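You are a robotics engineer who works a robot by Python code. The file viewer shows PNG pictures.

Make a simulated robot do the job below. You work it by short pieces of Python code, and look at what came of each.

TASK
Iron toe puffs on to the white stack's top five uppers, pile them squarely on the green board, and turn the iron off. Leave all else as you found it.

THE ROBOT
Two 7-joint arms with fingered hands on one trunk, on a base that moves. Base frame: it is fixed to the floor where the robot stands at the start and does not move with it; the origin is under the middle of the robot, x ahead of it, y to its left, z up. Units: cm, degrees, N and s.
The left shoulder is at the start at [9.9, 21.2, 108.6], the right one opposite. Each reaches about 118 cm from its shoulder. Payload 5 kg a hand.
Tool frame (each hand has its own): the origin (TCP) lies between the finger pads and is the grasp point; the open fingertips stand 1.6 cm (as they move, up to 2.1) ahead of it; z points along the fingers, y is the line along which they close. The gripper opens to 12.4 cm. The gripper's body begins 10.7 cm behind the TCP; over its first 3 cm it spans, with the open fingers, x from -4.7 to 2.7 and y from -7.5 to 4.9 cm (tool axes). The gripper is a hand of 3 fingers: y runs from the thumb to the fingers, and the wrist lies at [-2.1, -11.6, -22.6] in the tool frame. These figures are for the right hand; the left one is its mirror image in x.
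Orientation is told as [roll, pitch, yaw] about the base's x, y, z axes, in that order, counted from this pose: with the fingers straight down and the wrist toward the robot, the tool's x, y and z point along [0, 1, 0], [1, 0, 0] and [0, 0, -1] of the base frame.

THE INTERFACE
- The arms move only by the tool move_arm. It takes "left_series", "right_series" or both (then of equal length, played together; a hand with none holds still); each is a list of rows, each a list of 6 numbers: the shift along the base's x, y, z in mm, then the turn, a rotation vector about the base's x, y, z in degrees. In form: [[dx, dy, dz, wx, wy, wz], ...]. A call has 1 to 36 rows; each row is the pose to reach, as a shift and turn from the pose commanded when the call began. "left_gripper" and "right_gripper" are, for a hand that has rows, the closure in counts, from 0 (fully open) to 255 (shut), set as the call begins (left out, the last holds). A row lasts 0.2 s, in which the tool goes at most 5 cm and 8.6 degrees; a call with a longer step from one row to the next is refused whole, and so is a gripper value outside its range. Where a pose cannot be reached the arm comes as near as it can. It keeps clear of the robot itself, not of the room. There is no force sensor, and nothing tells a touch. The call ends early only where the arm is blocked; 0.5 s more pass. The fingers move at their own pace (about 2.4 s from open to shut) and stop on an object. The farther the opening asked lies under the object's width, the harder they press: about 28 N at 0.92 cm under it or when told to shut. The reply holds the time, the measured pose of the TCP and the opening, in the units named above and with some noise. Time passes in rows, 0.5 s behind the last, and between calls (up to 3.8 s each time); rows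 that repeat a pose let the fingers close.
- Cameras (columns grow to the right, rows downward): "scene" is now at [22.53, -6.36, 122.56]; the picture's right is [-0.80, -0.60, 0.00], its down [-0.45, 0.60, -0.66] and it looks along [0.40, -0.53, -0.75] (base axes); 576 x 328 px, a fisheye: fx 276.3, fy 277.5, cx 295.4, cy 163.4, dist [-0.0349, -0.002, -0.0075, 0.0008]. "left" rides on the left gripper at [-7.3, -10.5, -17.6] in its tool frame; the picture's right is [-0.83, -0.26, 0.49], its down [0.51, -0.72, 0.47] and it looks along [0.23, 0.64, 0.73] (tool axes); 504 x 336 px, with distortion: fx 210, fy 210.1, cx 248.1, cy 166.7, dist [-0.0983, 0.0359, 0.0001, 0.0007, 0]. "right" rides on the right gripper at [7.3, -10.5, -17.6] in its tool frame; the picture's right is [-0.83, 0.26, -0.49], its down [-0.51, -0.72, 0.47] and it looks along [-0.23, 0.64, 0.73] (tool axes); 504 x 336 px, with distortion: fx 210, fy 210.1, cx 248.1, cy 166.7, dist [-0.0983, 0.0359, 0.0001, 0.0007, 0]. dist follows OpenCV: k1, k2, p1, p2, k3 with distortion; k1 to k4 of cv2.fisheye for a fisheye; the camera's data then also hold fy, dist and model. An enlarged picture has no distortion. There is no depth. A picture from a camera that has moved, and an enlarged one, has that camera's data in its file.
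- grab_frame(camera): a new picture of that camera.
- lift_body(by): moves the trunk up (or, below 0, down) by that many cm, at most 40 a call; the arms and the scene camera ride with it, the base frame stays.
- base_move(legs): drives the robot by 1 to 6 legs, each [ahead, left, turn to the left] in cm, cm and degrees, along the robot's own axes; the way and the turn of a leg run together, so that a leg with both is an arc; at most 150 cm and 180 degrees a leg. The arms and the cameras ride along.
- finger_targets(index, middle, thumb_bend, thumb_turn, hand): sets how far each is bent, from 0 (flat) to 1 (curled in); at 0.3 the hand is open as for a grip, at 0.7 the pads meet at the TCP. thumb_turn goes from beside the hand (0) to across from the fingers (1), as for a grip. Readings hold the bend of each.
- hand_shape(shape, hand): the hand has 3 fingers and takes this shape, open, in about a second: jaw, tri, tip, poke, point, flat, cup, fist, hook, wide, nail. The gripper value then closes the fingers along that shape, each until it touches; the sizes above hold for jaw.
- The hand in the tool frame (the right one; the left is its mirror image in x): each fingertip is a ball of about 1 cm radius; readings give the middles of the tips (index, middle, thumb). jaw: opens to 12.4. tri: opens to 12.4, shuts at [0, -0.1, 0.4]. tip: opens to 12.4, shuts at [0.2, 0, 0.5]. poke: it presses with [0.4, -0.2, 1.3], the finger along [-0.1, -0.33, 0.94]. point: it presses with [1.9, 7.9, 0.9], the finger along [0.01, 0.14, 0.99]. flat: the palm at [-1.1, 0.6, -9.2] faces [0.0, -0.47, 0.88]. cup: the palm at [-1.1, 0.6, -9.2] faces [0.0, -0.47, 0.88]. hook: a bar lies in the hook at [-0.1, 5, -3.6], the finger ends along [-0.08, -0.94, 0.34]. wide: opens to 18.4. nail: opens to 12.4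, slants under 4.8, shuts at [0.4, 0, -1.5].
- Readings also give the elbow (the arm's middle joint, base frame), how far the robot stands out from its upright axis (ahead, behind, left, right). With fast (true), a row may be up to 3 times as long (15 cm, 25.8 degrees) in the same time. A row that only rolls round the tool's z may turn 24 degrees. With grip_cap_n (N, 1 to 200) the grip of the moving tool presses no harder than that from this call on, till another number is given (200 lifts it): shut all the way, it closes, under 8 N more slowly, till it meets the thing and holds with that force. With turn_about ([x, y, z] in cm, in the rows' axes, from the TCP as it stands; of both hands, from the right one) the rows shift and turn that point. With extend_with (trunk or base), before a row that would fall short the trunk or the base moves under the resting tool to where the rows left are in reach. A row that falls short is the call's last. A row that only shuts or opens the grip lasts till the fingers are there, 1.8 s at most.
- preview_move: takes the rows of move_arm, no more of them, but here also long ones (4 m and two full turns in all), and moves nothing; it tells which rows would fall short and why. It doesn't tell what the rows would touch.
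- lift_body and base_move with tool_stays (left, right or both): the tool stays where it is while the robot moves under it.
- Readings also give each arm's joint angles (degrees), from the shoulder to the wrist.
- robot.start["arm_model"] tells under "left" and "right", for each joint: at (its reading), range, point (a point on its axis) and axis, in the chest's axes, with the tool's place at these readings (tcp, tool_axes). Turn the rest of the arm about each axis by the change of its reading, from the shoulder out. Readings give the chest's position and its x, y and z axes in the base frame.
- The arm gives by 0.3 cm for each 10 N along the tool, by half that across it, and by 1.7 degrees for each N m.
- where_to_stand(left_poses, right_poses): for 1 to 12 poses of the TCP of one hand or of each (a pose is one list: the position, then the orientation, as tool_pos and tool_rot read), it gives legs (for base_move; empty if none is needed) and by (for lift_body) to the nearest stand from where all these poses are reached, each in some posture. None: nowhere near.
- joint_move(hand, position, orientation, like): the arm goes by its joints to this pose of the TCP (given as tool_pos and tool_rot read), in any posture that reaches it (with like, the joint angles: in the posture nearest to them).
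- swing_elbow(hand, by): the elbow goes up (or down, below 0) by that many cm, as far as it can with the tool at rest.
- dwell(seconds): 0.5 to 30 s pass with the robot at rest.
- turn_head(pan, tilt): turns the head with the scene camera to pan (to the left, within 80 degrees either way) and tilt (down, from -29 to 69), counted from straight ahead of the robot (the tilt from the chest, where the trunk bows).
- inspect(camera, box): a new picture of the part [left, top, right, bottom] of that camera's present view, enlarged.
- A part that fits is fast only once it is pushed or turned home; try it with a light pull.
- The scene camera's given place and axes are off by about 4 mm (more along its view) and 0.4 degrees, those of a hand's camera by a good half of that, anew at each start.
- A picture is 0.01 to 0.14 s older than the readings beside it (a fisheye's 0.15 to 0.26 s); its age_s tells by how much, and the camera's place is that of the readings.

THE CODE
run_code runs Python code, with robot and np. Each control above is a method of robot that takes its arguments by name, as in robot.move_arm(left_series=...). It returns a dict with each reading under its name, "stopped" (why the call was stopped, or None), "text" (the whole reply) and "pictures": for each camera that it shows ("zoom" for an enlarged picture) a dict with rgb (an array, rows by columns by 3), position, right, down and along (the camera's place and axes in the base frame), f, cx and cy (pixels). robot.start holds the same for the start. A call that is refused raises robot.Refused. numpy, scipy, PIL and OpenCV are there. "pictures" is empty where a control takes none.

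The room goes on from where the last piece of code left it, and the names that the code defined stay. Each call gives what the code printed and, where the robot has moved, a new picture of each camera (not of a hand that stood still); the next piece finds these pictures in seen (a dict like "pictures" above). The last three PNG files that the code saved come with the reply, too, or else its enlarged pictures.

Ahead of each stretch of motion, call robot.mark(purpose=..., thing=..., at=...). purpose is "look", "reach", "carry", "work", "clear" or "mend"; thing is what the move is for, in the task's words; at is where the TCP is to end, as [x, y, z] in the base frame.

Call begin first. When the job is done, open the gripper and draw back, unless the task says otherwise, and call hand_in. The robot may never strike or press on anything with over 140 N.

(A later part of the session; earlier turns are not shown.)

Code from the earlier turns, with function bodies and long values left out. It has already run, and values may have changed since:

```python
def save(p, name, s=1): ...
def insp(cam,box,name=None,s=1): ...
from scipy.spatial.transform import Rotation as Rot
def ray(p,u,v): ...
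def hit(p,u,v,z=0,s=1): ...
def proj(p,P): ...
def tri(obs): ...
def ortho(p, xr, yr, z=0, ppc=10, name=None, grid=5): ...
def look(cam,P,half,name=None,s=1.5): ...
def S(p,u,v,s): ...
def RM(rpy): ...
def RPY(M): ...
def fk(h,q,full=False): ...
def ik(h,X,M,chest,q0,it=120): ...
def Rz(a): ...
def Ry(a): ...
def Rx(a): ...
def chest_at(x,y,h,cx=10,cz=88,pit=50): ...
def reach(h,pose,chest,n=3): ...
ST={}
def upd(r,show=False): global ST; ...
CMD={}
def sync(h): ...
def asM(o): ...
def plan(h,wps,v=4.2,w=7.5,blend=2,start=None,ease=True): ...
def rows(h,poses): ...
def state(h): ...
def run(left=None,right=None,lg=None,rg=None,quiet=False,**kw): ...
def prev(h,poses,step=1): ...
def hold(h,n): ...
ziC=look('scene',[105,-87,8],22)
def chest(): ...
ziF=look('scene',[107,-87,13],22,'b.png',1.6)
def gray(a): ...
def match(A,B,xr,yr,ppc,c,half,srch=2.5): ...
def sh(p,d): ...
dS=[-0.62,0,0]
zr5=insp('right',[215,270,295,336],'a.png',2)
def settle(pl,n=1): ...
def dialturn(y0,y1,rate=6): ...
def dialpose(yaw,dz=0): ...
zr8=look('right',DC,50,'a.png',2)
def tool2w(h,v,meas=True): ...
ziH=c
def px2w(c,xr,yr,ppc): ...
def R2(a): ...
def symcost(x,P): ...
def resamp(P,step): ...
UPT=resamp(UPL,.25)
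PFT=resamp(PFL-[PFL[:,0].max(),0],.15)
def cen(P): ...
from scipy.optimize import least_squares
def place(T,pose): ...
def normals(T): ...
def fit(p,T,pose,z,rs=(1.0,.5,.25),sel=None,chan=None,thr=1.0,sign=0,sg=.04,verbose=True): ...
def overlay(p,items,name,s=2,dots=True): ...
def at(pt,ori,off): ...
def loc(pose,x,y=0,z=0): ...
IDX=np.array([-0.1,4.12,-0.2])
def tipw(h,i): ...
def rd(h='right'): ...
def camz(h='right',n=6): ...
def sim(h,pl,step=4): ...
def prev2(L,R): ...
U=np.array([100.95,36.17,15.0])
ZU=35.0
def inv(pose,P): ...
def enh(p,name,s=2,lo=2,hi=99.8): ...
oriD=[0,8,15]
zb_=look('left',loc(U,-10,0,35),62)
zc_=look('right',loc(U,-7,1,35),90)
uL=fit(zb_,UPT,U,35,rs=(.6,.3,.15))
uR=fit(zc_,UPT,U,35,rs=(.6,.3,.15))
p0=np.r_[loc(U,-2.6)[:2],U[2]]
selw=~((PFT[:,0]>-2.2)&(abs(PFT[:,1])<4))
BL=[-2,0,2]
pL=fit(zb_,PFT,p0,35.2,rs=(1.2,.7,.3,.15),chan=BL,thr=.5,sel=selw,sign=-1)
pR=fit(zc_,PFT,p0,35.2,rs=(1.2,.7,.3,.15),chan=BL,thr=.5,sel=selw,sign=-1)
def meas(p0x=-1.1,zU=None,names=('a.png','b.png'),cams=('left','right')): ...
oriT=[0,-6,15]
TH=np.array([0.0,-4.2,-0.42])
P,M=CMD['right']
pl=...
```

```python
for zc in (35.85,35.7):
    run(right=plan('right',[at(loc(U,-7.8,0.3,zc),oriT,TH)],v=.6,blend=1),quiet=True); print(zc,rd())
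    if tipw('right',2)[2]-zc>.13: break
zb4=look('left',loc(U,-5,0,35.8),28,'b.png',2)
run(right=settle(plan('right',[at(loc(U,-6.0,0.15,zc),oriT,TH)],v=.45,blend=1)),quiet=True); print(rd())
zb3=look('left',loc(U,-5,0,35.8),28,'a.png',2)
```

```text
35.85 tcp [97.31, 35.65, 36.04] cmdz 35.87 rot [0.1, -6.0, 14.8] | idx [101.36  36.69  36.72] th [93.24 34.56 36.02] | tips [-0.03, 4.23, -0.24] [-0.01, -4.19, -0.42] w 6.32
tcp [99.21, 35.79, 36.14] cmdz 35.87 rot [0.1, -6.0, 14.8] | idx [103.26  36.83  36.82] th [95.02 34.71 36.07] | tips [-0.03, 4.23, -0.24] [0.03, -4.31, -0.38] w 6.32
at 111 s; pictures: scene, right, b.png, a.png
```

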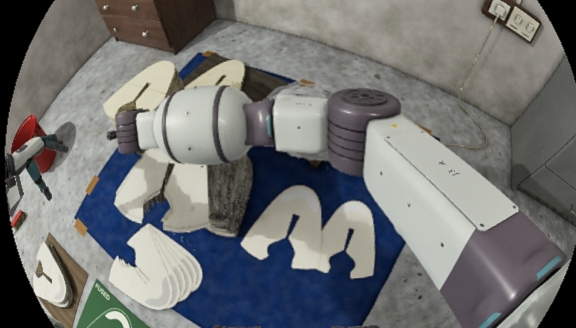

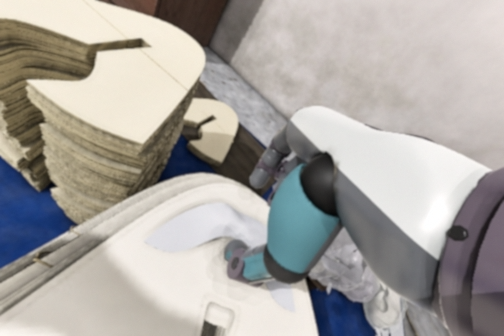

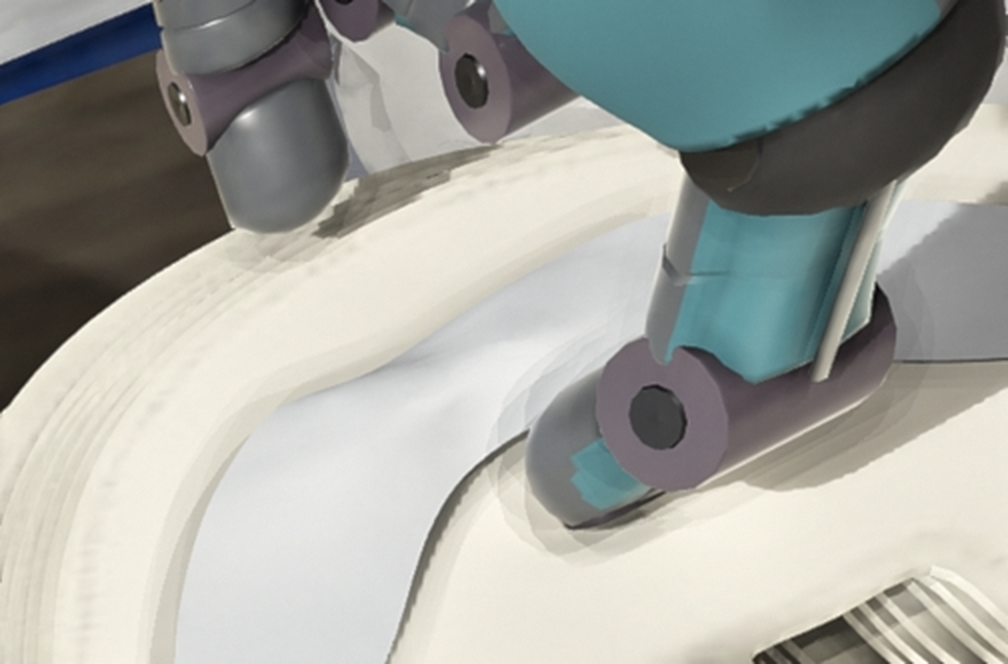

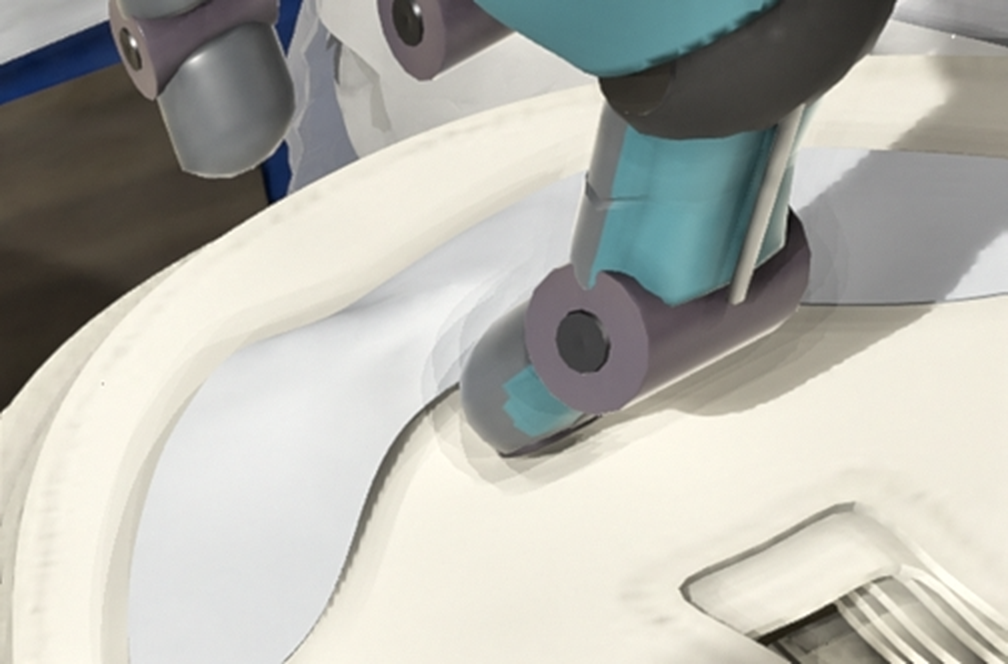

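```python
U=np.r_[loc(U,1.65,-0.1)[:2],U[2]]
m=meas(-3.1,cams=('left',)); U=m['left'][1]; print(U)
x0=inv(U,tipw('right',2))[0];print(x0)
run(right=settle(plan('right',[at(loc(U,x0[0],x0[1],36.16),oriT,TH),at(loc(U,-6.0,0.15,36.16),oriT,TH)],v=.4,blend=1)),quiet=True); print(rd())
zb3=look('left',loc(U,-5,0,35.8),28,'b.png',2)
m=meas(-2.2,cams=('left',))
```

```text
fit [102.51  36.22  14.36] n 252 / 532 inl 189 med 0.027
fit [99.51 35.61 13.01] n 195 / 210 inl 96 med 0.081
left puff in fitted upper [-3.06  0.15] -1.3 | in U [-3.18 -0.07] -2.0
[102.51  36.22  14.36]
[-7.63  0.4 ]
tcp [100.71, 35.93, 36.34] cmdz 36.18 rot [0.1, -6.0, 14.9] | idx [104.76  36.98  37.02] th [96.59 34.84 36.35] | tips [-0.03, 4.23, -0.24] [0.01, -4.24, -0.46] w 6.34
fit [102.5   36.18  14.24] n 259 / 532 inl 206 med 0.029
fit [99.55 35.67 13.18] n 209 / 210 inl 114 med 0.069
left puff in fitted upper [-2.98  0.23] -1.1 | in U [-3.   0.2] -1.2
at 113 s; pictures: scene, right, b.png, a.png
```

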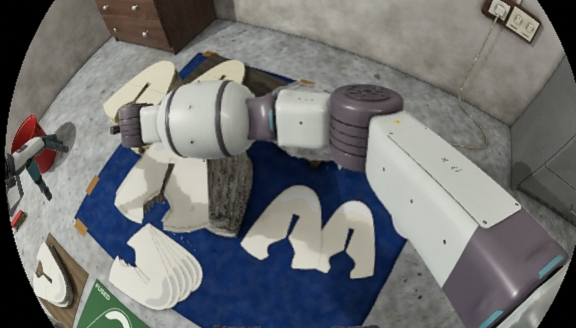

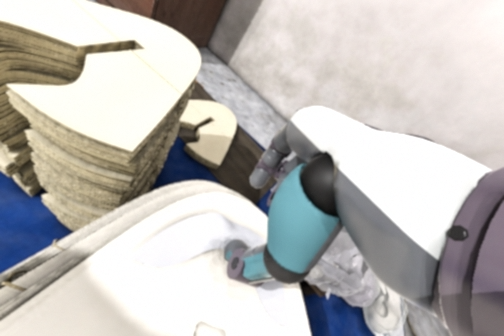

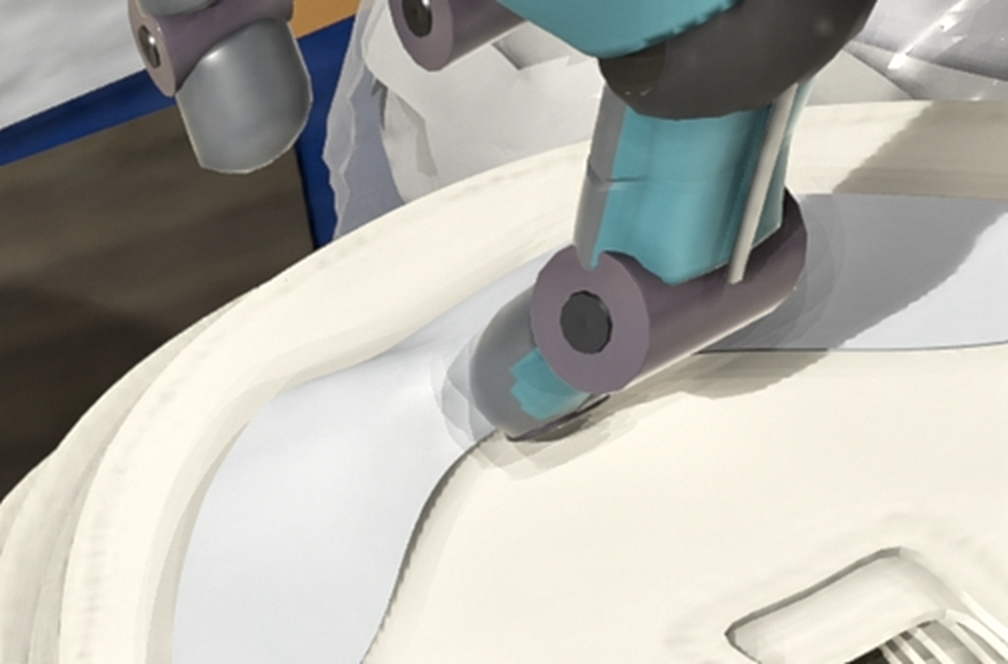

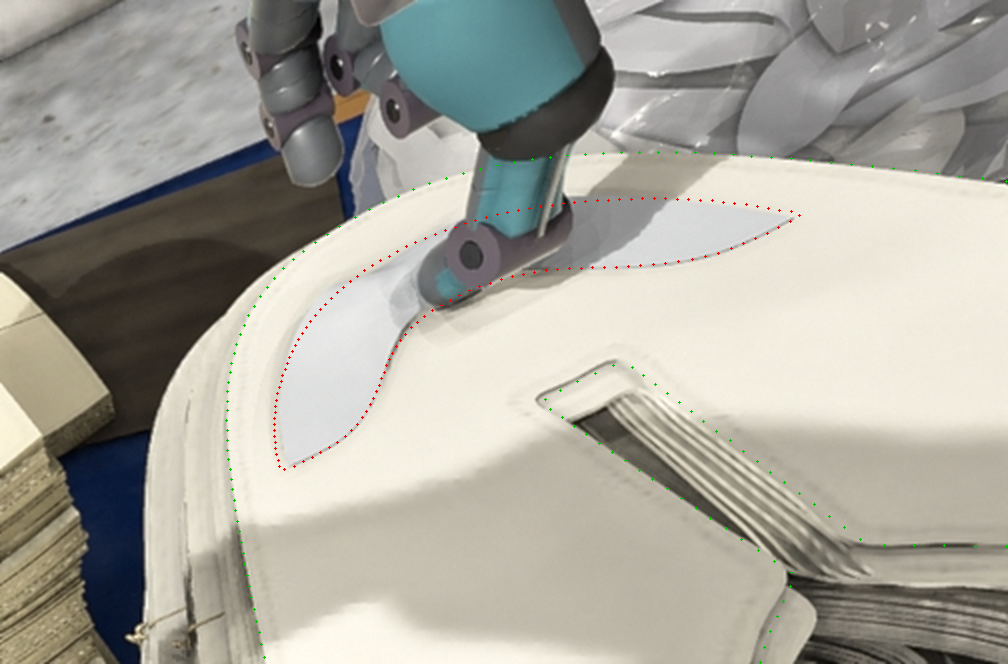

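```python
run(right=settle(plan('right',[at(loc(U,-5.6,0.15,35.93),oriT,TH)],v=.4,blend=1)),quiet=True); print(rd())
run(right=settle(plan('right',[at(loc(U,-4.6,0.05,35.93),oriT,TH)],v=.4,blend=1)),quiet=True); print(rd())
zb3=look('left',loc(U,-5,0,35.8),28,'b.png',2)
m=meas(-2.2,cams=('left',))
```

```text
tcp [101.17, 36.07, 36.06] cmdz 35.95 rot [0.1, -6.0, 14.8] | idx [105.22  37.11  36.74] th [97.08 34.93 36.03] | tips [-0.03, 4.23, -0.24] [-0.06, -4.23, -0.41] w 6.34
tcp [102.13, 36.17, 36.06] cmdz 35.95 rot [0.1, -6.0, 14.8] | idx [106.18  37.21  36.74] th [98.04 35.12 36.06] | tips [-0.03, 4.23, -0.24] [0.03, -4.2, -0.44] w 6.34
fit [102.53  36.21  14.27] n 255 / 532 inl 200 med 0.03
fit [100.83  35.91  12.05] n 210 / 210 inl 119 med 0.067
left puff in fitted upper [-1.73  0.13] -2.2 | in U [-1.71  0.12] -2.3
at 115 s; pictures: scene, right, b.png, a.png
```

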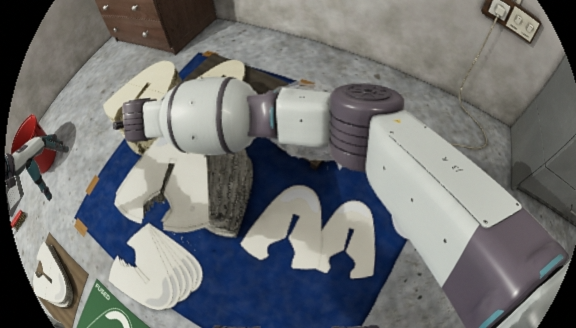

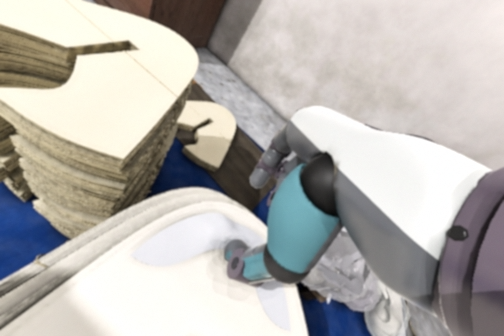

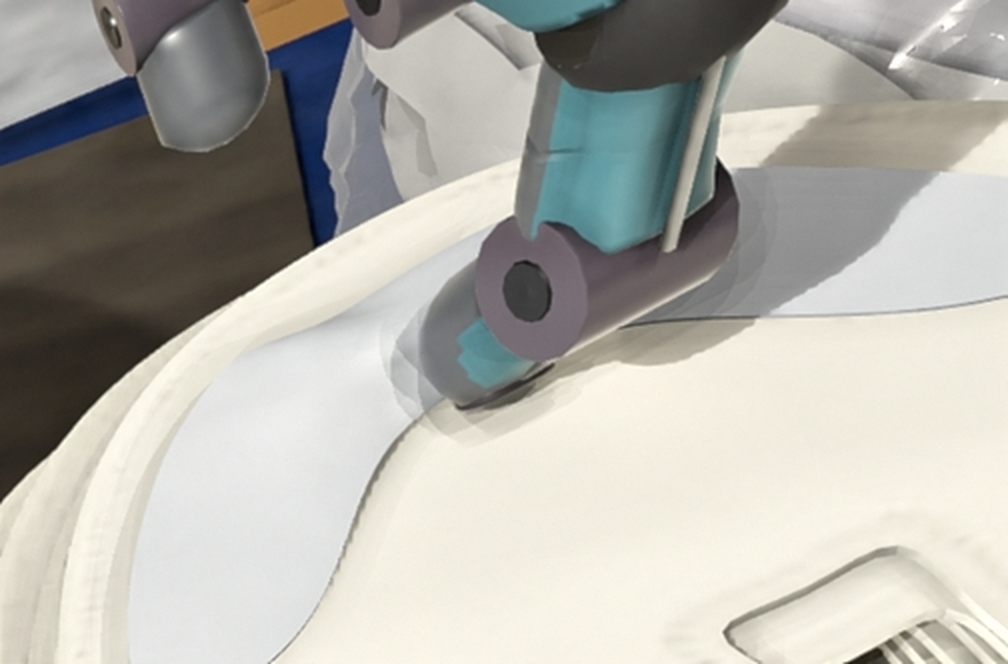

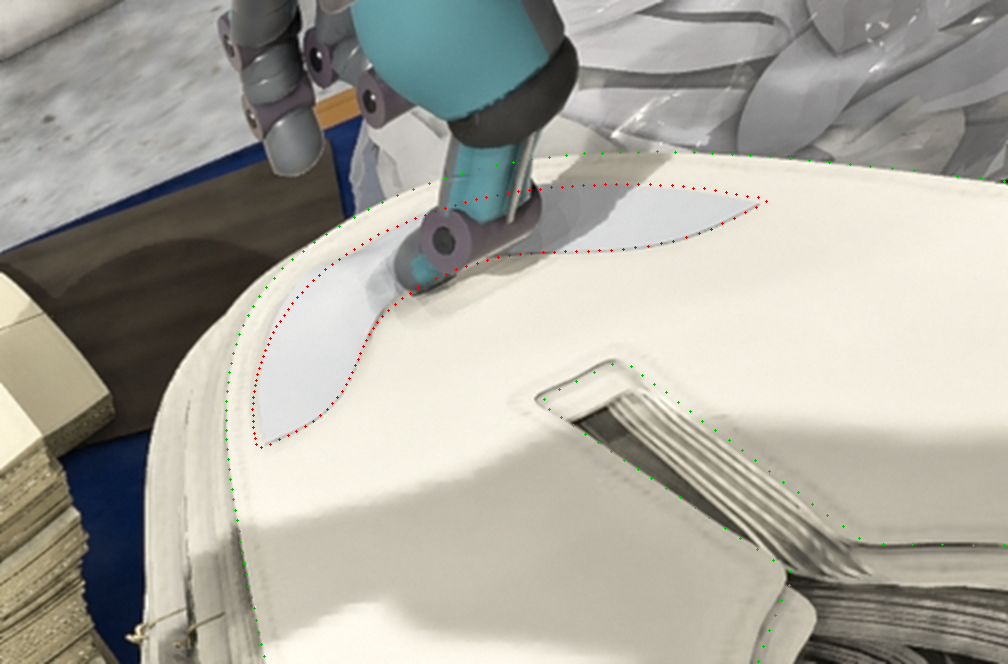

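```python
oriT2=[0,-6,18]
run(right=settle(plan('right',[at(loc(U,-3.95,-0.05,35.93),oriT2,TH)],v=.35,blend=1)),quiet=True); print(rd())
robot.mark(purpose='clear',thing='toe puff',at=[104,25,44])
P,M=CMD['right']
run(right=plan('right',[(P+[0,0,2],M,1.0),(P+[1.5,-9,8],M)],v=2.6),quiet=True)
m=meas(-1.1)
```

```text
tcp [102.74, 36.55, 36.18] cmdz 35.95 rot [-0.1, -5.7, 17.8] | idx [106.73  37.8   36.84] th [98.65 35.19 36.1 ] | tips [-0.03, 4.23, -0.24] [-0.04, -4.3, -0.35] w 6.34
fit [102.97  36.27  14.14] n 265 / 532 inl 221 med 0.029
fit [101.7   35.92  11.64] n 201 / 210 inl 93 med 0.093
left puff in fitted upper [-1.32 -0.03] -2.5 | in U [-0.86 -0.09] -2.7
fit [103.12  36.37  14.08] n 158 / 532 inl 143 med 0.01
fit [101.77  36.09  11.87] n 210 / 210 inl 127 med 0.054
right puff in fitted upper [-1.38  0.06] -2.2 | in U [-0.76  0.06] -2.5
at 118 s; pictures: scene, right, a.png, b.png
```

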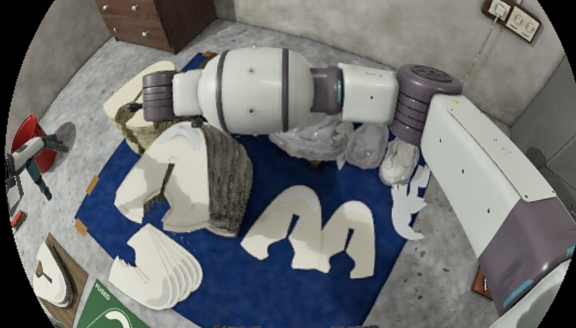

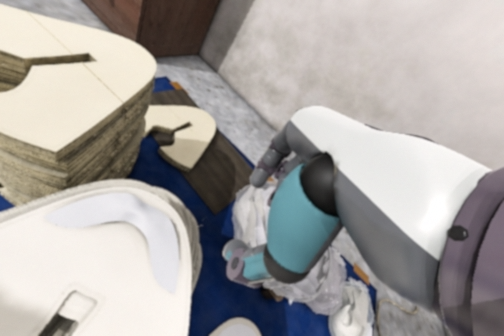

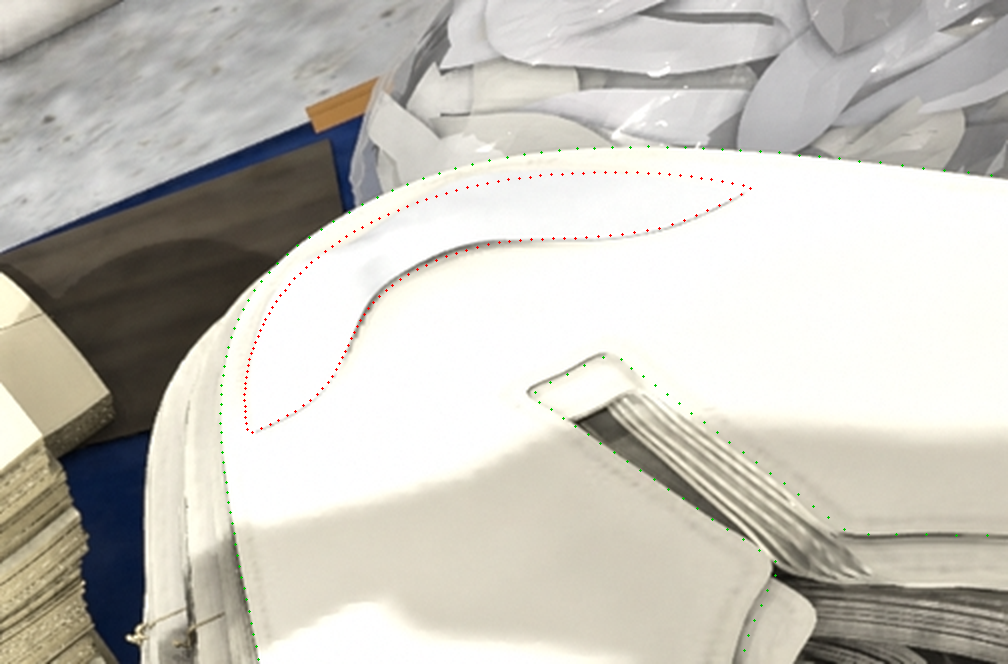

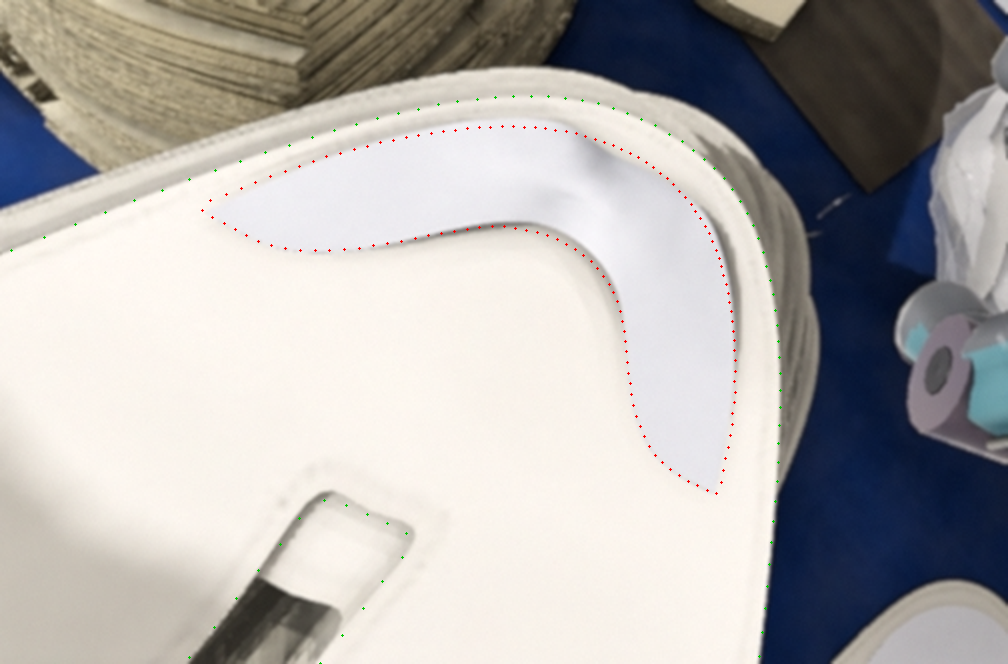

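```python
U=np.array([103.05,36.32,14.1])
G=np.array([106.0,-85.3,12.3])
for yaw in (82,):
  for pit in (0,10,20):
    plI=plan('right',[([110,-10,42],[0,0,35]),([108,-60,30],[0,0,70]),(G+[0,0,9],[0,pit,yaw]),(G,[0,pit,yaw])],v=4.6,blend=3)
    print(yaw,pit,len(plI));prev('right',plI)
sim('right',plI)
zc_=look('right',loc(U,-4,0,35.2),48,'a.png',2)
zsP=look('scene',loc(U,-5,0,35),24,'b.png',1.8)
```

```text
82 0 31
every row is in reach
right fingertips at the last pose, as now bent (base frame): [[106.5, -81.1, 12.6], [107.2, -85.8, 18.1], [105.4, -89.4, 12.8]]
82 10 31
every row is in reach
right fingertips at the last pose, as now bent (base frame): [[106.5, -81.1, 11.8], [107.3, -84.9, 18.1], [105.4, -89.3, 13.5]]
82 20 31
every row is in reach
right fingertips at the last pose, as now bent (base frame): [[106.5, -81.3, 11.1], [107.5, -83.9, 17.9], [105.4, -89.0, 14.2]]
0 [104.35  26.58  43.9 ] [-0.02 -5.86 18.41] [112.   6. -89.  97.  22. -94.  93.] 0.01 [106.48 -21.62  65.94]
4 [106.58  12.16  43.15] [-0.22 -3.55 24.96] [111.  25. -90. 115.  24. -88.  88.] 0.0 [109.78 -37.12  66.89]
8 [109.25  -5.54  42.17] [-0.1  -0.76 33.06] [111.  50. -93. 128.  26. -72.  78.] 0.0 [107.01 -57.02  71.58]
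12 [109.48 -23.05  38.87] [ 0.    0.   44.14] [109.  74. -98. 131.  26. -46.  60.] 0.01 [ 96.55 -73.17  78.25]
16 [108.78 -40.49  34.68] [ 0.    0.   56.34] [ 108.   92. -105.  123.   49.  -18.   19.] 0.0 [ 85.64 -80.84  84.59]
20 [108.05 -57.9   30.41] [-0.09  0.75 68.31] [ 113.   99. -116.  106.  139.  -21.  -88.] 0.0 [ 80.26 -82.92  86.58]
24 [106.82 -74.91  24.87] [-0.52 11.79 76.97] [ 115.   97. -124.   88.  144.  -33. -107.] 0.01 [ 81.56 -82.48  85.48]
28 [106.   -85.3   15.41] [ 0. 20. 82.] [  84.   84. -108.   67.  161.  -34. -128.] 0.02 [ 88.02 -79.1   79.09]
30 [106.  -85.3  12.3] [-0. 20. 82.] [  73.   80.  -96.   62.  162.  -34. -129.] 0.0 [ 88.19 -78.32  75.86]
at 118 s; pictures: scene, a.png, b.png
```

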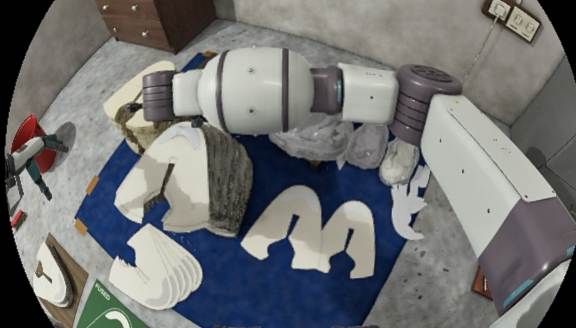

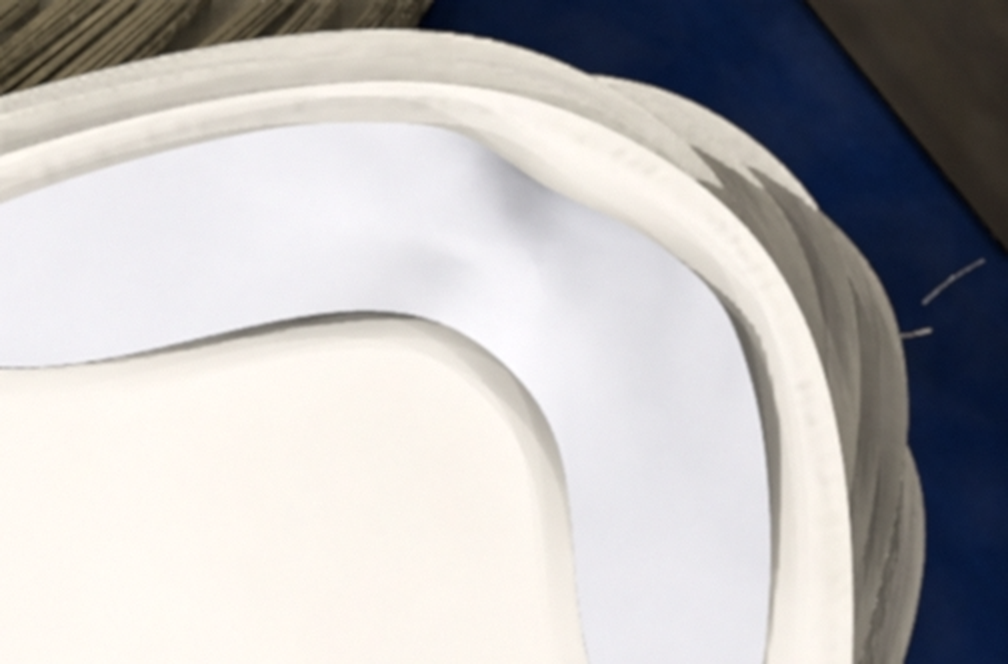

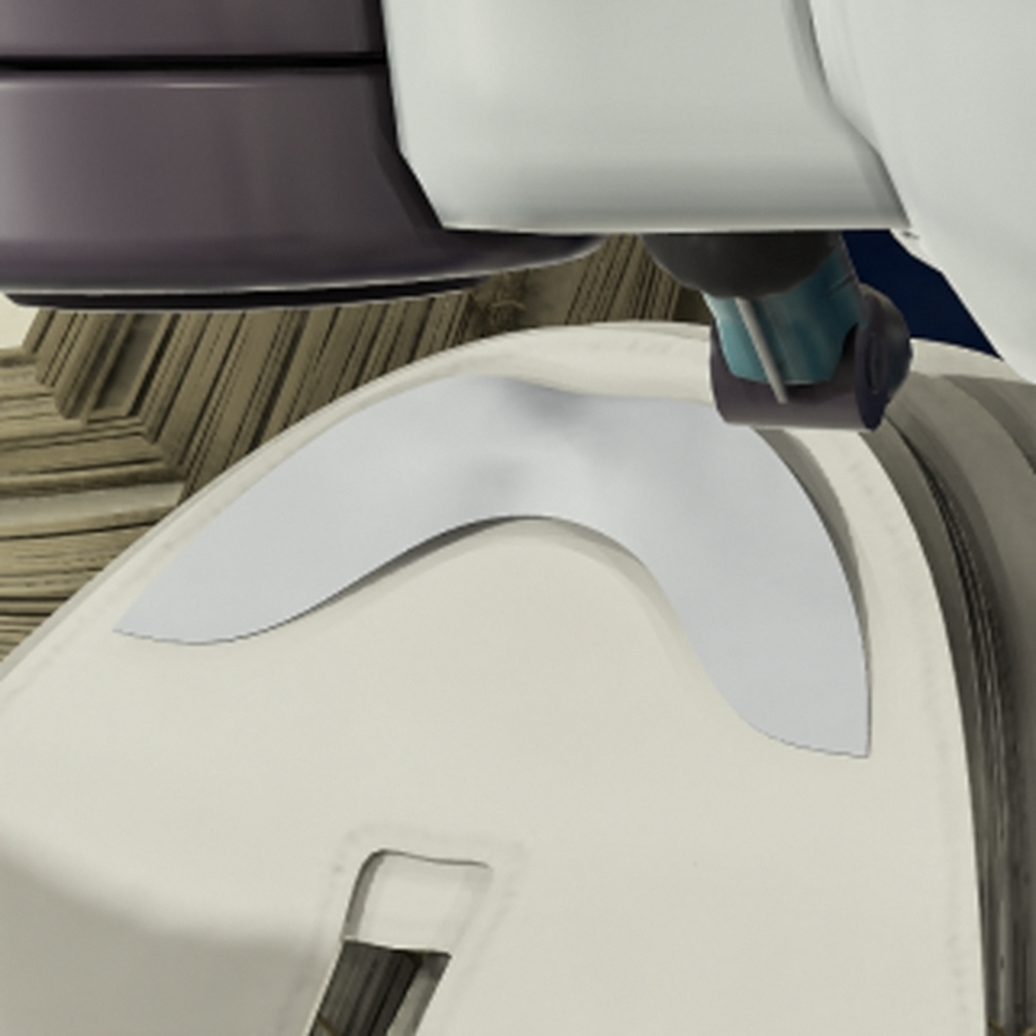

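```python
print('sole tip',tri([S(zr5,533,379,2),S(sh(ziF,dS),135,682,1.6)]))
print('rim tip',tri([S(zr5,547,366,2),S(sh(ziF,dS),146,676,1.6)]))
print('brick FR',tri([S(zr5,826,150,2),S(sh(ziC,dS),412,790,1.6)]))
for u,v in [(88,235),(68,300),(56,380),(57,450),(70,520),(95,600),(135,682)]:
    Q=hit(sh(ziF,dS),u,v,2.7,1.6); print(inv([107.66,-87.0,172],Q))
robot.mark(purpose='reach',thing='iron',at=[107.6,-85.6,11.9])
upd(robot.hand_shape(shape='jaw',hand='right'))
G=np.array([107.5,-85.6,11.9])
plI=settle(plan('right',[([110,-10,42],[0,0,35]),([108,-62,30],[0,0,70]),(G+[0,0,9],[0,0,82])],v=4.6,blend=3))
run(right=plI,rg=80,grip_cap_n=200)
zr=look('right',[106,-85.5,9],70,'a.png',2)
ziJ=look('scene',[107,-86,10],20,'b.png',1.6)
```

```text
sole tip (array([ 94.74, -84.83,   3.43]), [0.023693183409744856, 0.02369318340973977])
rim tip (array([ 94.99, -84.84,   4.04]), [0.030795798649429607, 0.03079579864940737])
brick FR (array([ 91.67, -91.61,   2.92]), [0.00937790386424081, 0.009377903864238335])
[[-5.76 -3.89]]
[[-2.17 -4.33]]
[[ 1.81 -4.35]]
[[ 4.9  -3.91]]
[[ 7.63 -3.03]]
[[10.41 -1.67]]
[[12.84  0.21]]
right t 126.8 pos [107.38, -85.8, 21.02] rot [0.1, -0.3, 81.9] | cmd [107.5 -85.6  20.9] [ 0.  0. 82.] | w 8.39 tips [[0.95, 5.17, 0.52], [-1.58, 5.27, 0.51], [0.01, -5.33, 0.37]] q [16.8, 78.1, -21.8, 54.5, -22.5, 62.6, 46.6] elb [81.37, -81.14, 74.71]
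at 127 s; pictures: scene, right, a.png, b.png
```

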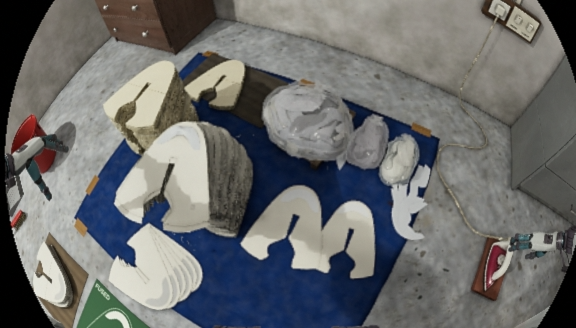

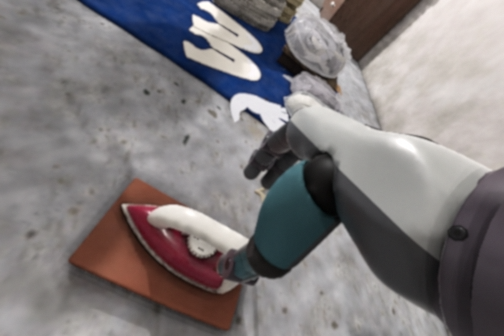

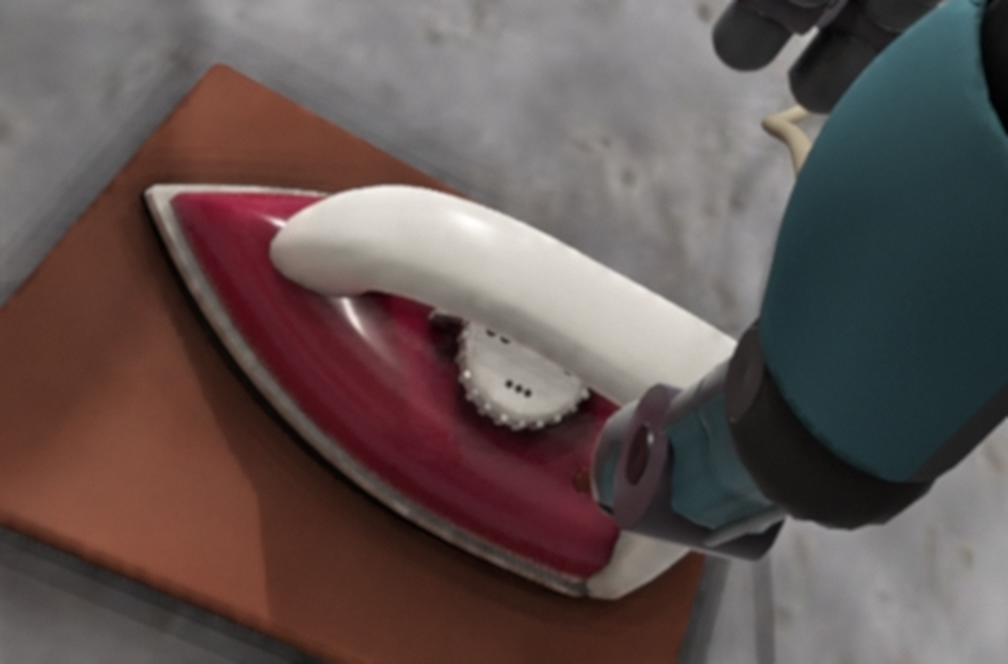

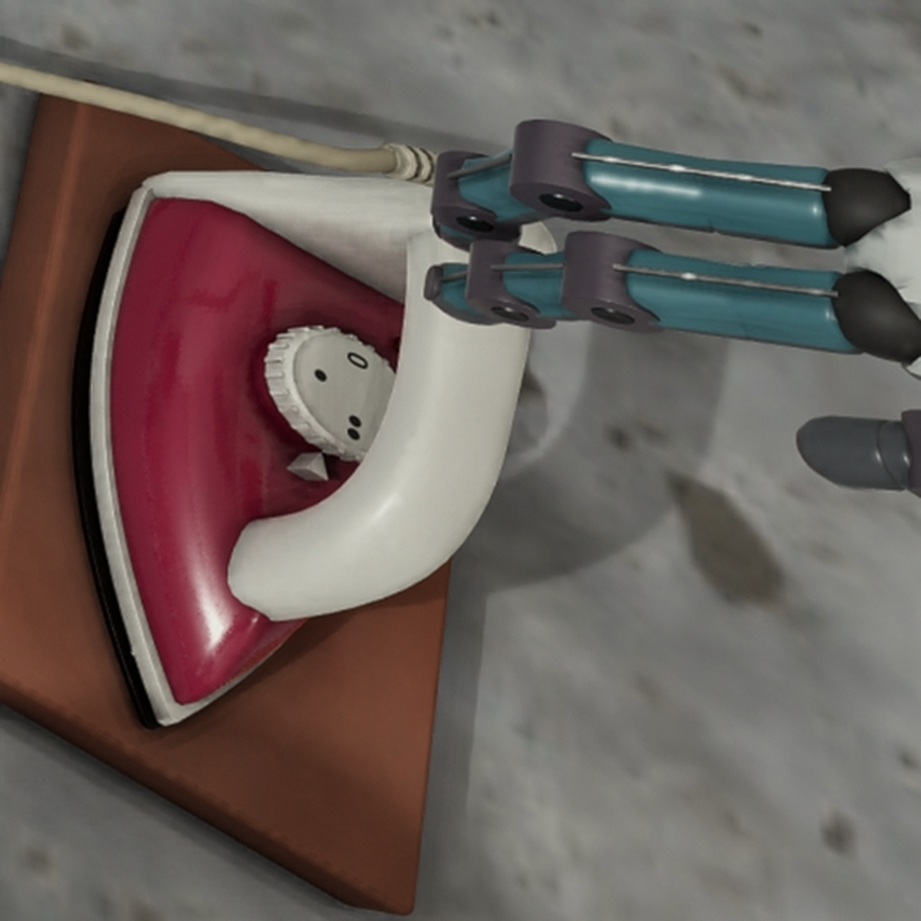

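```python
print('3dots',hit(zr,517,389,9.2,2),'tip',hit(zr,147,189,4.0,2),'lamp',hit(zr,582,480,7,2))
for u,v in [(143,192),(200,310),(300,440),(430,535),(580,597)]:
    print(inv([106.95,-85.5,172],hit(zr,u,v,3.3,2)))
run(right=settle(plan('right',[(G,[0,0,82])],v=2.4)),quiet=True); print(rd())
zr=look('right',[106,-85.5,9],70,'a.png',2)
ziJ=look('scene',[107,-86,10],20,'b.png',1.6)
```

```text
3dots [106.64 -87.57   9.2 ] tip [ 94.2  -83.54   4.  ] lamp [110.11 -89.12   7.  ]
[[13.06 -0.24]]
[[9.42 2.33]]
[[4.61 4.6 ]]
[[-0.54  5.64]]
[[-6.17  5.63]]
tcp [107.45, -85.7, 11.97] cmdz 11.90 rot [0.2, -0.2, 82.0] | idx [107.23 -80.45  11.47] th [106.7  -90.98  11.58] | tips [0.95, 5.17, 0.52] [0.01, -5.33, 0.37] w 8.39
at 128 s; pictures: scene, right, a.png, b.png
```

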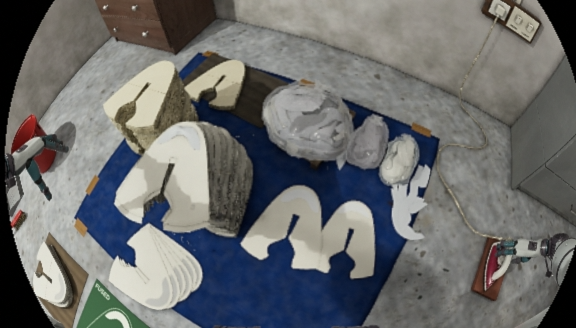

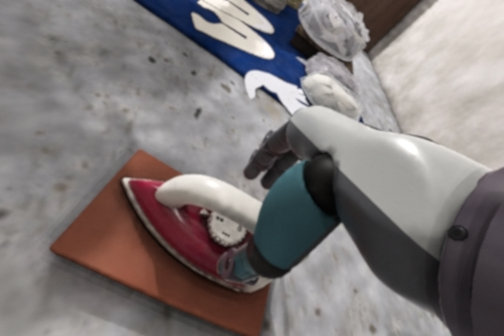

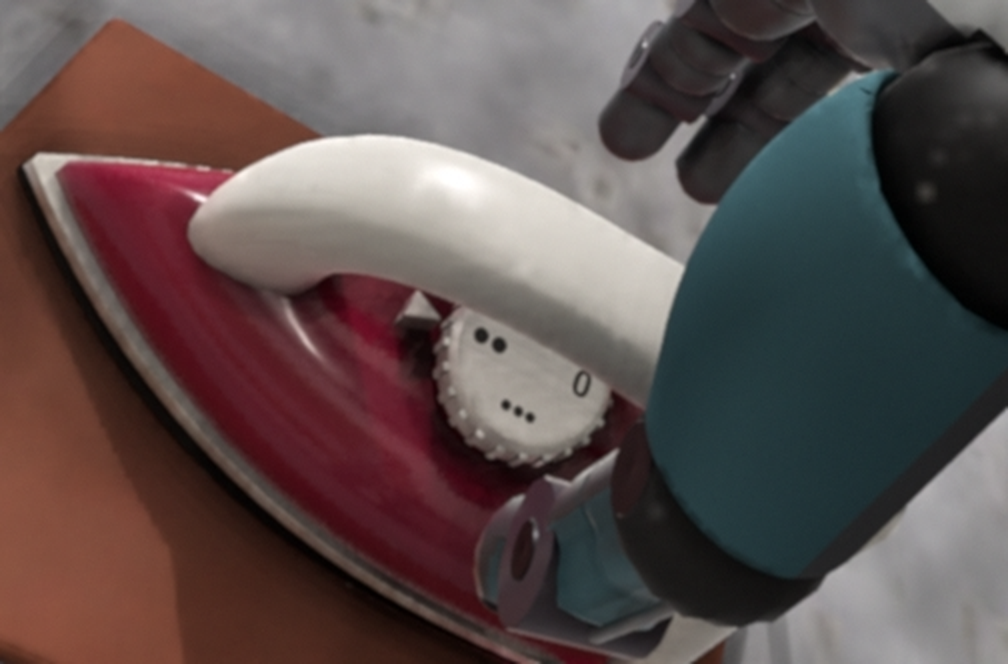

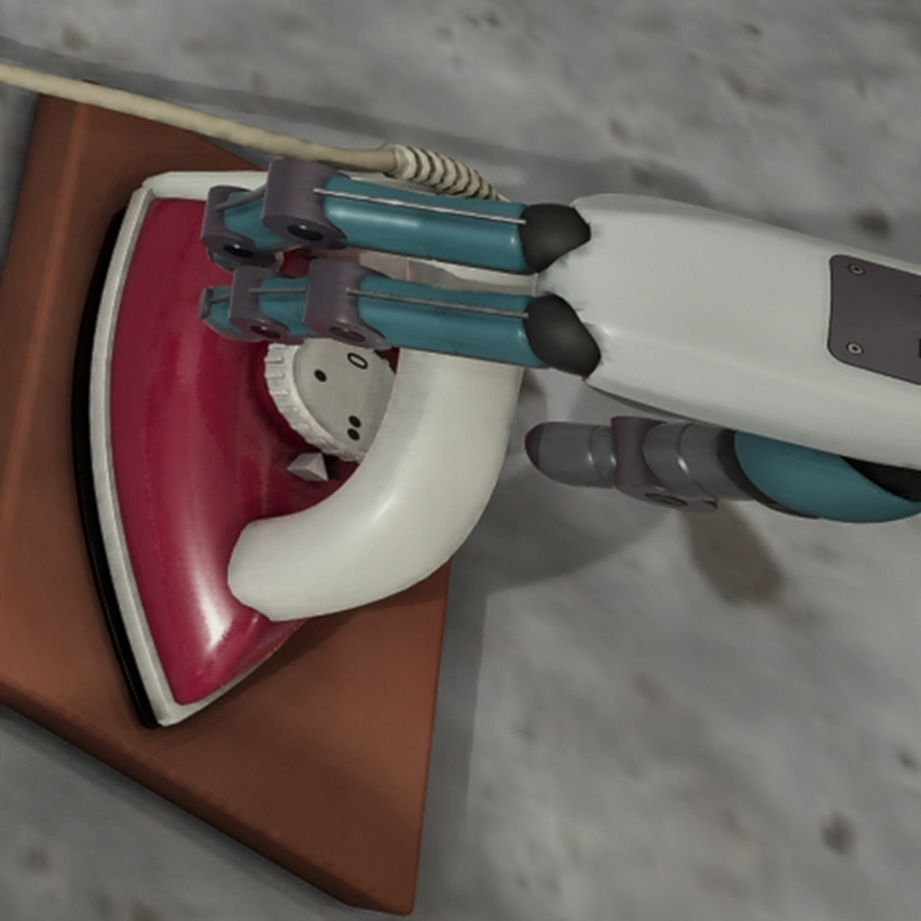

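```python
print(tri([S(zr,581,384,2),S(zr8,486,293,2)]),tri([S(zr,481,335,2),S(zr8,561,390,2)]),tri([S(zr,581,384,2),S(sh(ziJ,dS),357,360,1.6)]))
print('tip',tri([S(zr,24,167,2),S(sh(ziJ,dS),155,725,1.6)]))
```

```text
(array([108.33, -86.16,   8.4 ]), [0.08027463096967243, 0.08027463096966217]) (array([105.49, -85.84,   8.42]), [0.08079305870030594, 0.08079305870027374]) (array([108.37, -86.22,   8.49]), [0.002124624082918519, 0.0021246240829255656])
tip (array([ 94.19, -83.35,   2.94]), [0.10358365072100782, 0.10358365072098816])
at 128 s; pictures: none, as the robot has not moved
```

```python
G=np.array([107.5,-86.1,11.5]);YG=78.5
run(right=[(G,RM([0,0,YG]))]*9,rg=255,grip_cap_n=40); 
IRON_OFF=RM(ST['right_tool_rot']).T@(np.array([107.05,-86.02,2.9])-np.array(ST['right_tool_pos']));print('sole under dial in tool',IRON_OFF)
zI0=insp('right',[110,150,290,300],'a.png',2)
robot.mark(purpose='carry',thing='iron',at=[98,36,44])
run(right=settle(plan('right',[(G+[0,0,5],None)],v=1.5)))
zI1=insp('right',[110,150,290,300],'b.png',2)
ziJ=look('scene',[107,-86,12],24,'c.png',1.6)
```

```text
right t 130.7 pos [107.46, -86.16, 11.7] rot [0.2, 0.0, 78.6] | cmd [107.5 -86.1  11.5] [ 0.   0.  78.5] | w 2.65 tips [[0.79, 1.9, 0.52], [-1.51, 2.01, 0.56], [0.17, -2.84, 0.43]] q [38.6, 63.5, -28.9, 33.8, -37.0, 69.0, 46.7] elb [81.93, -75.94, 63.05]
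sole under dial in tool [0.4  0.06 8.8 ]
right t 132.6 pos [107.46, -86.13, 16.58] rot [0.2, 0.0, 78.5] | cmd [107.5 -86.1  16.5] [ 0.   0.  78.5] | w 1.03 tips [[0.75, 0.92, 0.18], [-1.52, 0.33, 0.16], [0.04, -0.95, -0.01]] q [26.2, 71.4, -24.5, 47.0, -29.4, 63.9, 49.1] elb [80.42, -79.83, 69.49]
at 133 s; pictures: scene, right, a.png, b.png, c.png
```

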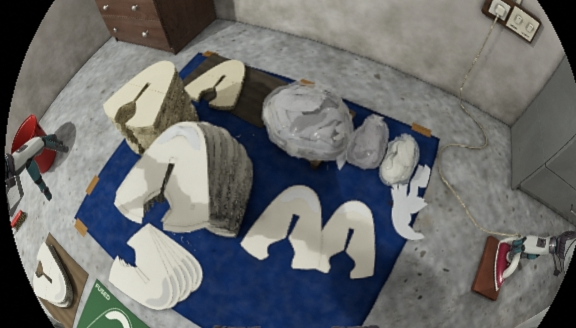

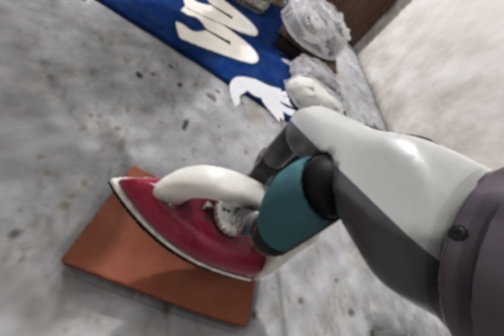

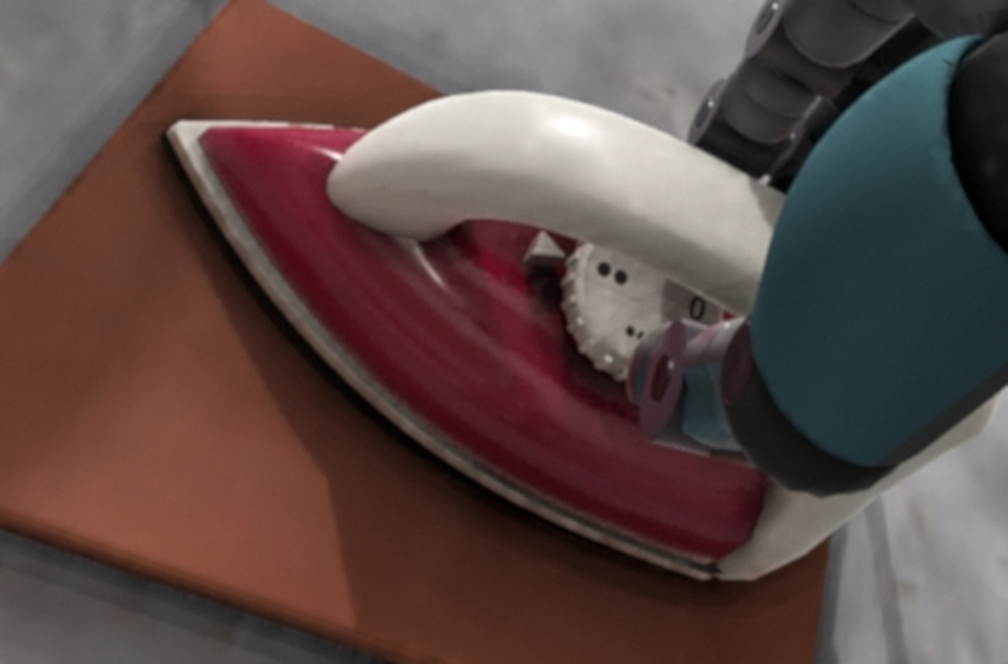

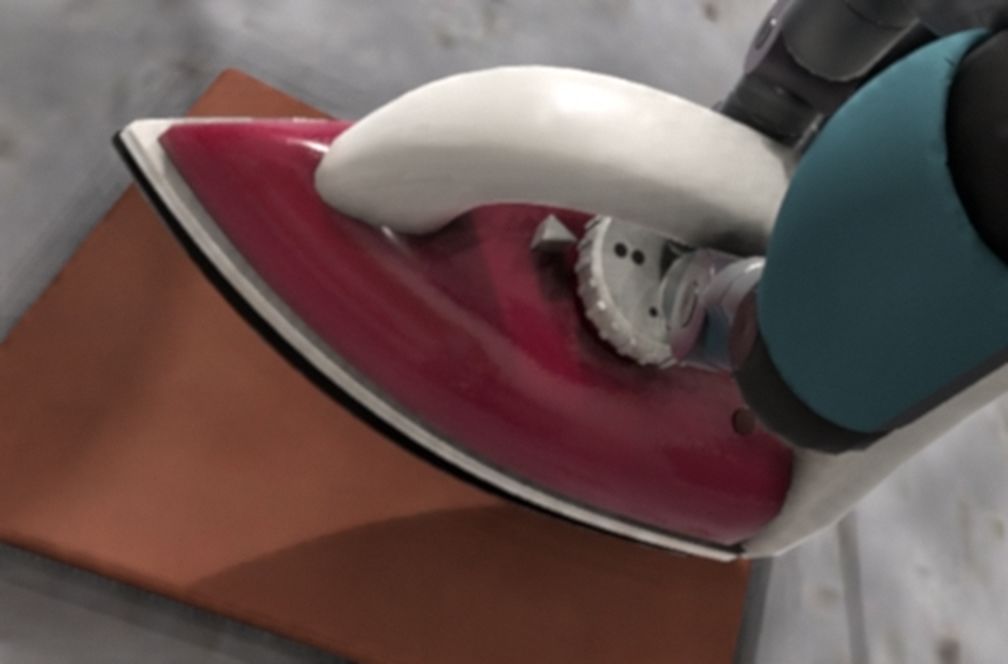

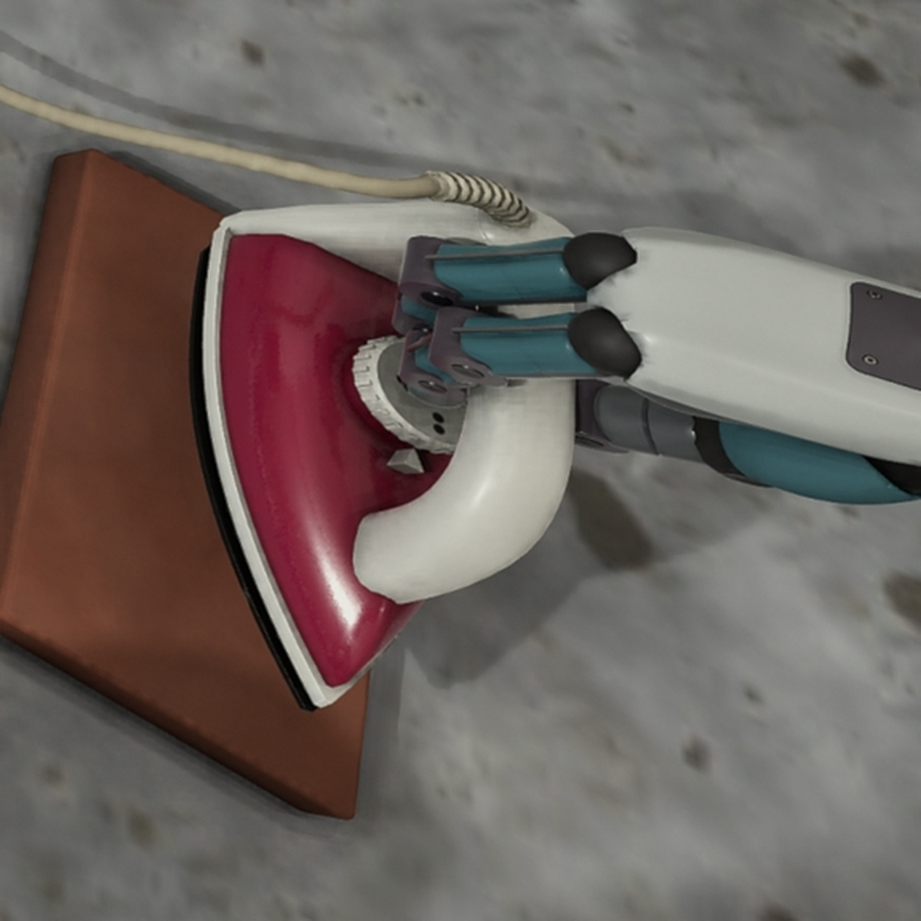

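```python
IR0=np.array([107.05,-86.02,2.9]);RI0=Rz(168.5)
def toI(X): return RI0.T@(np.array(X)-IR0)
MP={'tip':toI([94.19,-83.35,2.94]),'d2o':toI([105.49,-85.84,8.42]),'d2i':toI(hit(zr,499,345,8.42,2)),'d3f':toI(hit(zr,506,405,8.42,2)),'zero':toI([108.35,-86.19,8.42]),
    'rearFar':toI(hit(zI0,722,570,3.6,2)),'rearNear':toI(hit(sh(ziH,dS),83,107,4.3,1.5)),'ptr':toI(tri([S(zr,419,290,2),S(sh(ziH,dS),283,442,1.5)])[0])}
for k,v in MP.items(): print(k,v)
def ironfit(obs,P0,R_0):
    def f(x):
        R=Rot.from_rotvec(x[3:]).as_matrix()@R_0
        return np.concatenate([(proj(p,x[:3]+R@MP[k])[0]-[(u+.5)/s-.5,(v+.5)/s-.5])/p['f']*np.dot(x[:3]-p['position'],p['along']) for k,p,u,v,s in obs])
    sol=least_squares(f,np.r_[P0,0,0,0]);R=Rot.from_rotvec(sol.x[3:]).as_matrix()@R_0
    print('res',sol.fun.round(2));return sol.x[:3],R
s_=sh(ziJ,dS)
Pi,Ri=ironfit([('tip',zI1,114,140,2),('d2o',zI1,621,250,2),('d2i',zI1,638,257,2),('d3f',zI1,654,312,2),('rearFar',zI1,742,549,2),('tip',s_,310,709,1.6),('d2o',s_,437,429,1.6),('rearNear',s_,217,222,1.6)],IR0+[0,0,5],RI0)
print(Pi,Rot.from_matrix(Ri).as_euler('xyz',degrees=True))
Ph=np.array(ST['right_tool_pos']);Mh=RM(ST['right_tool_rot'])
IH=(Mh.T@(Pi-Ph),Mh.T@Ri);print(IH)
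```

```text
tip [13.13 -0.05  0.04]
d2o [1.56 0.13 5.52]
d2i [0.97 0.13 5.52]
d3f [0.21 1.33 5.52]
zero [-1.31 -0.09  5.52]
rearFar [-6.5   4.36  0.7 ]
rearNear [-6.1  -5.08  1.4 ]
ptr [ 3.16 -0.35  4.96]
res [ 0.37 -0.04 -0.16 -0.02 -0.07  0.04 -0.09  0.02  0.09 -0.07  0.21  0.09 -0.19  0.06  0.11  0.05]
[106.67 -86.05   8.99] [  3.36  -3.06 173.7 ]
(array([ 0.77, -0.08,  7.59]), array([[ 0.99, -0.09, -0.04],
       [-0.09, -0.99,  0.06],
       [-0.05, -0.06, -1.  ]]))
at 133 s; pictures: none, as the robot has not moved
```

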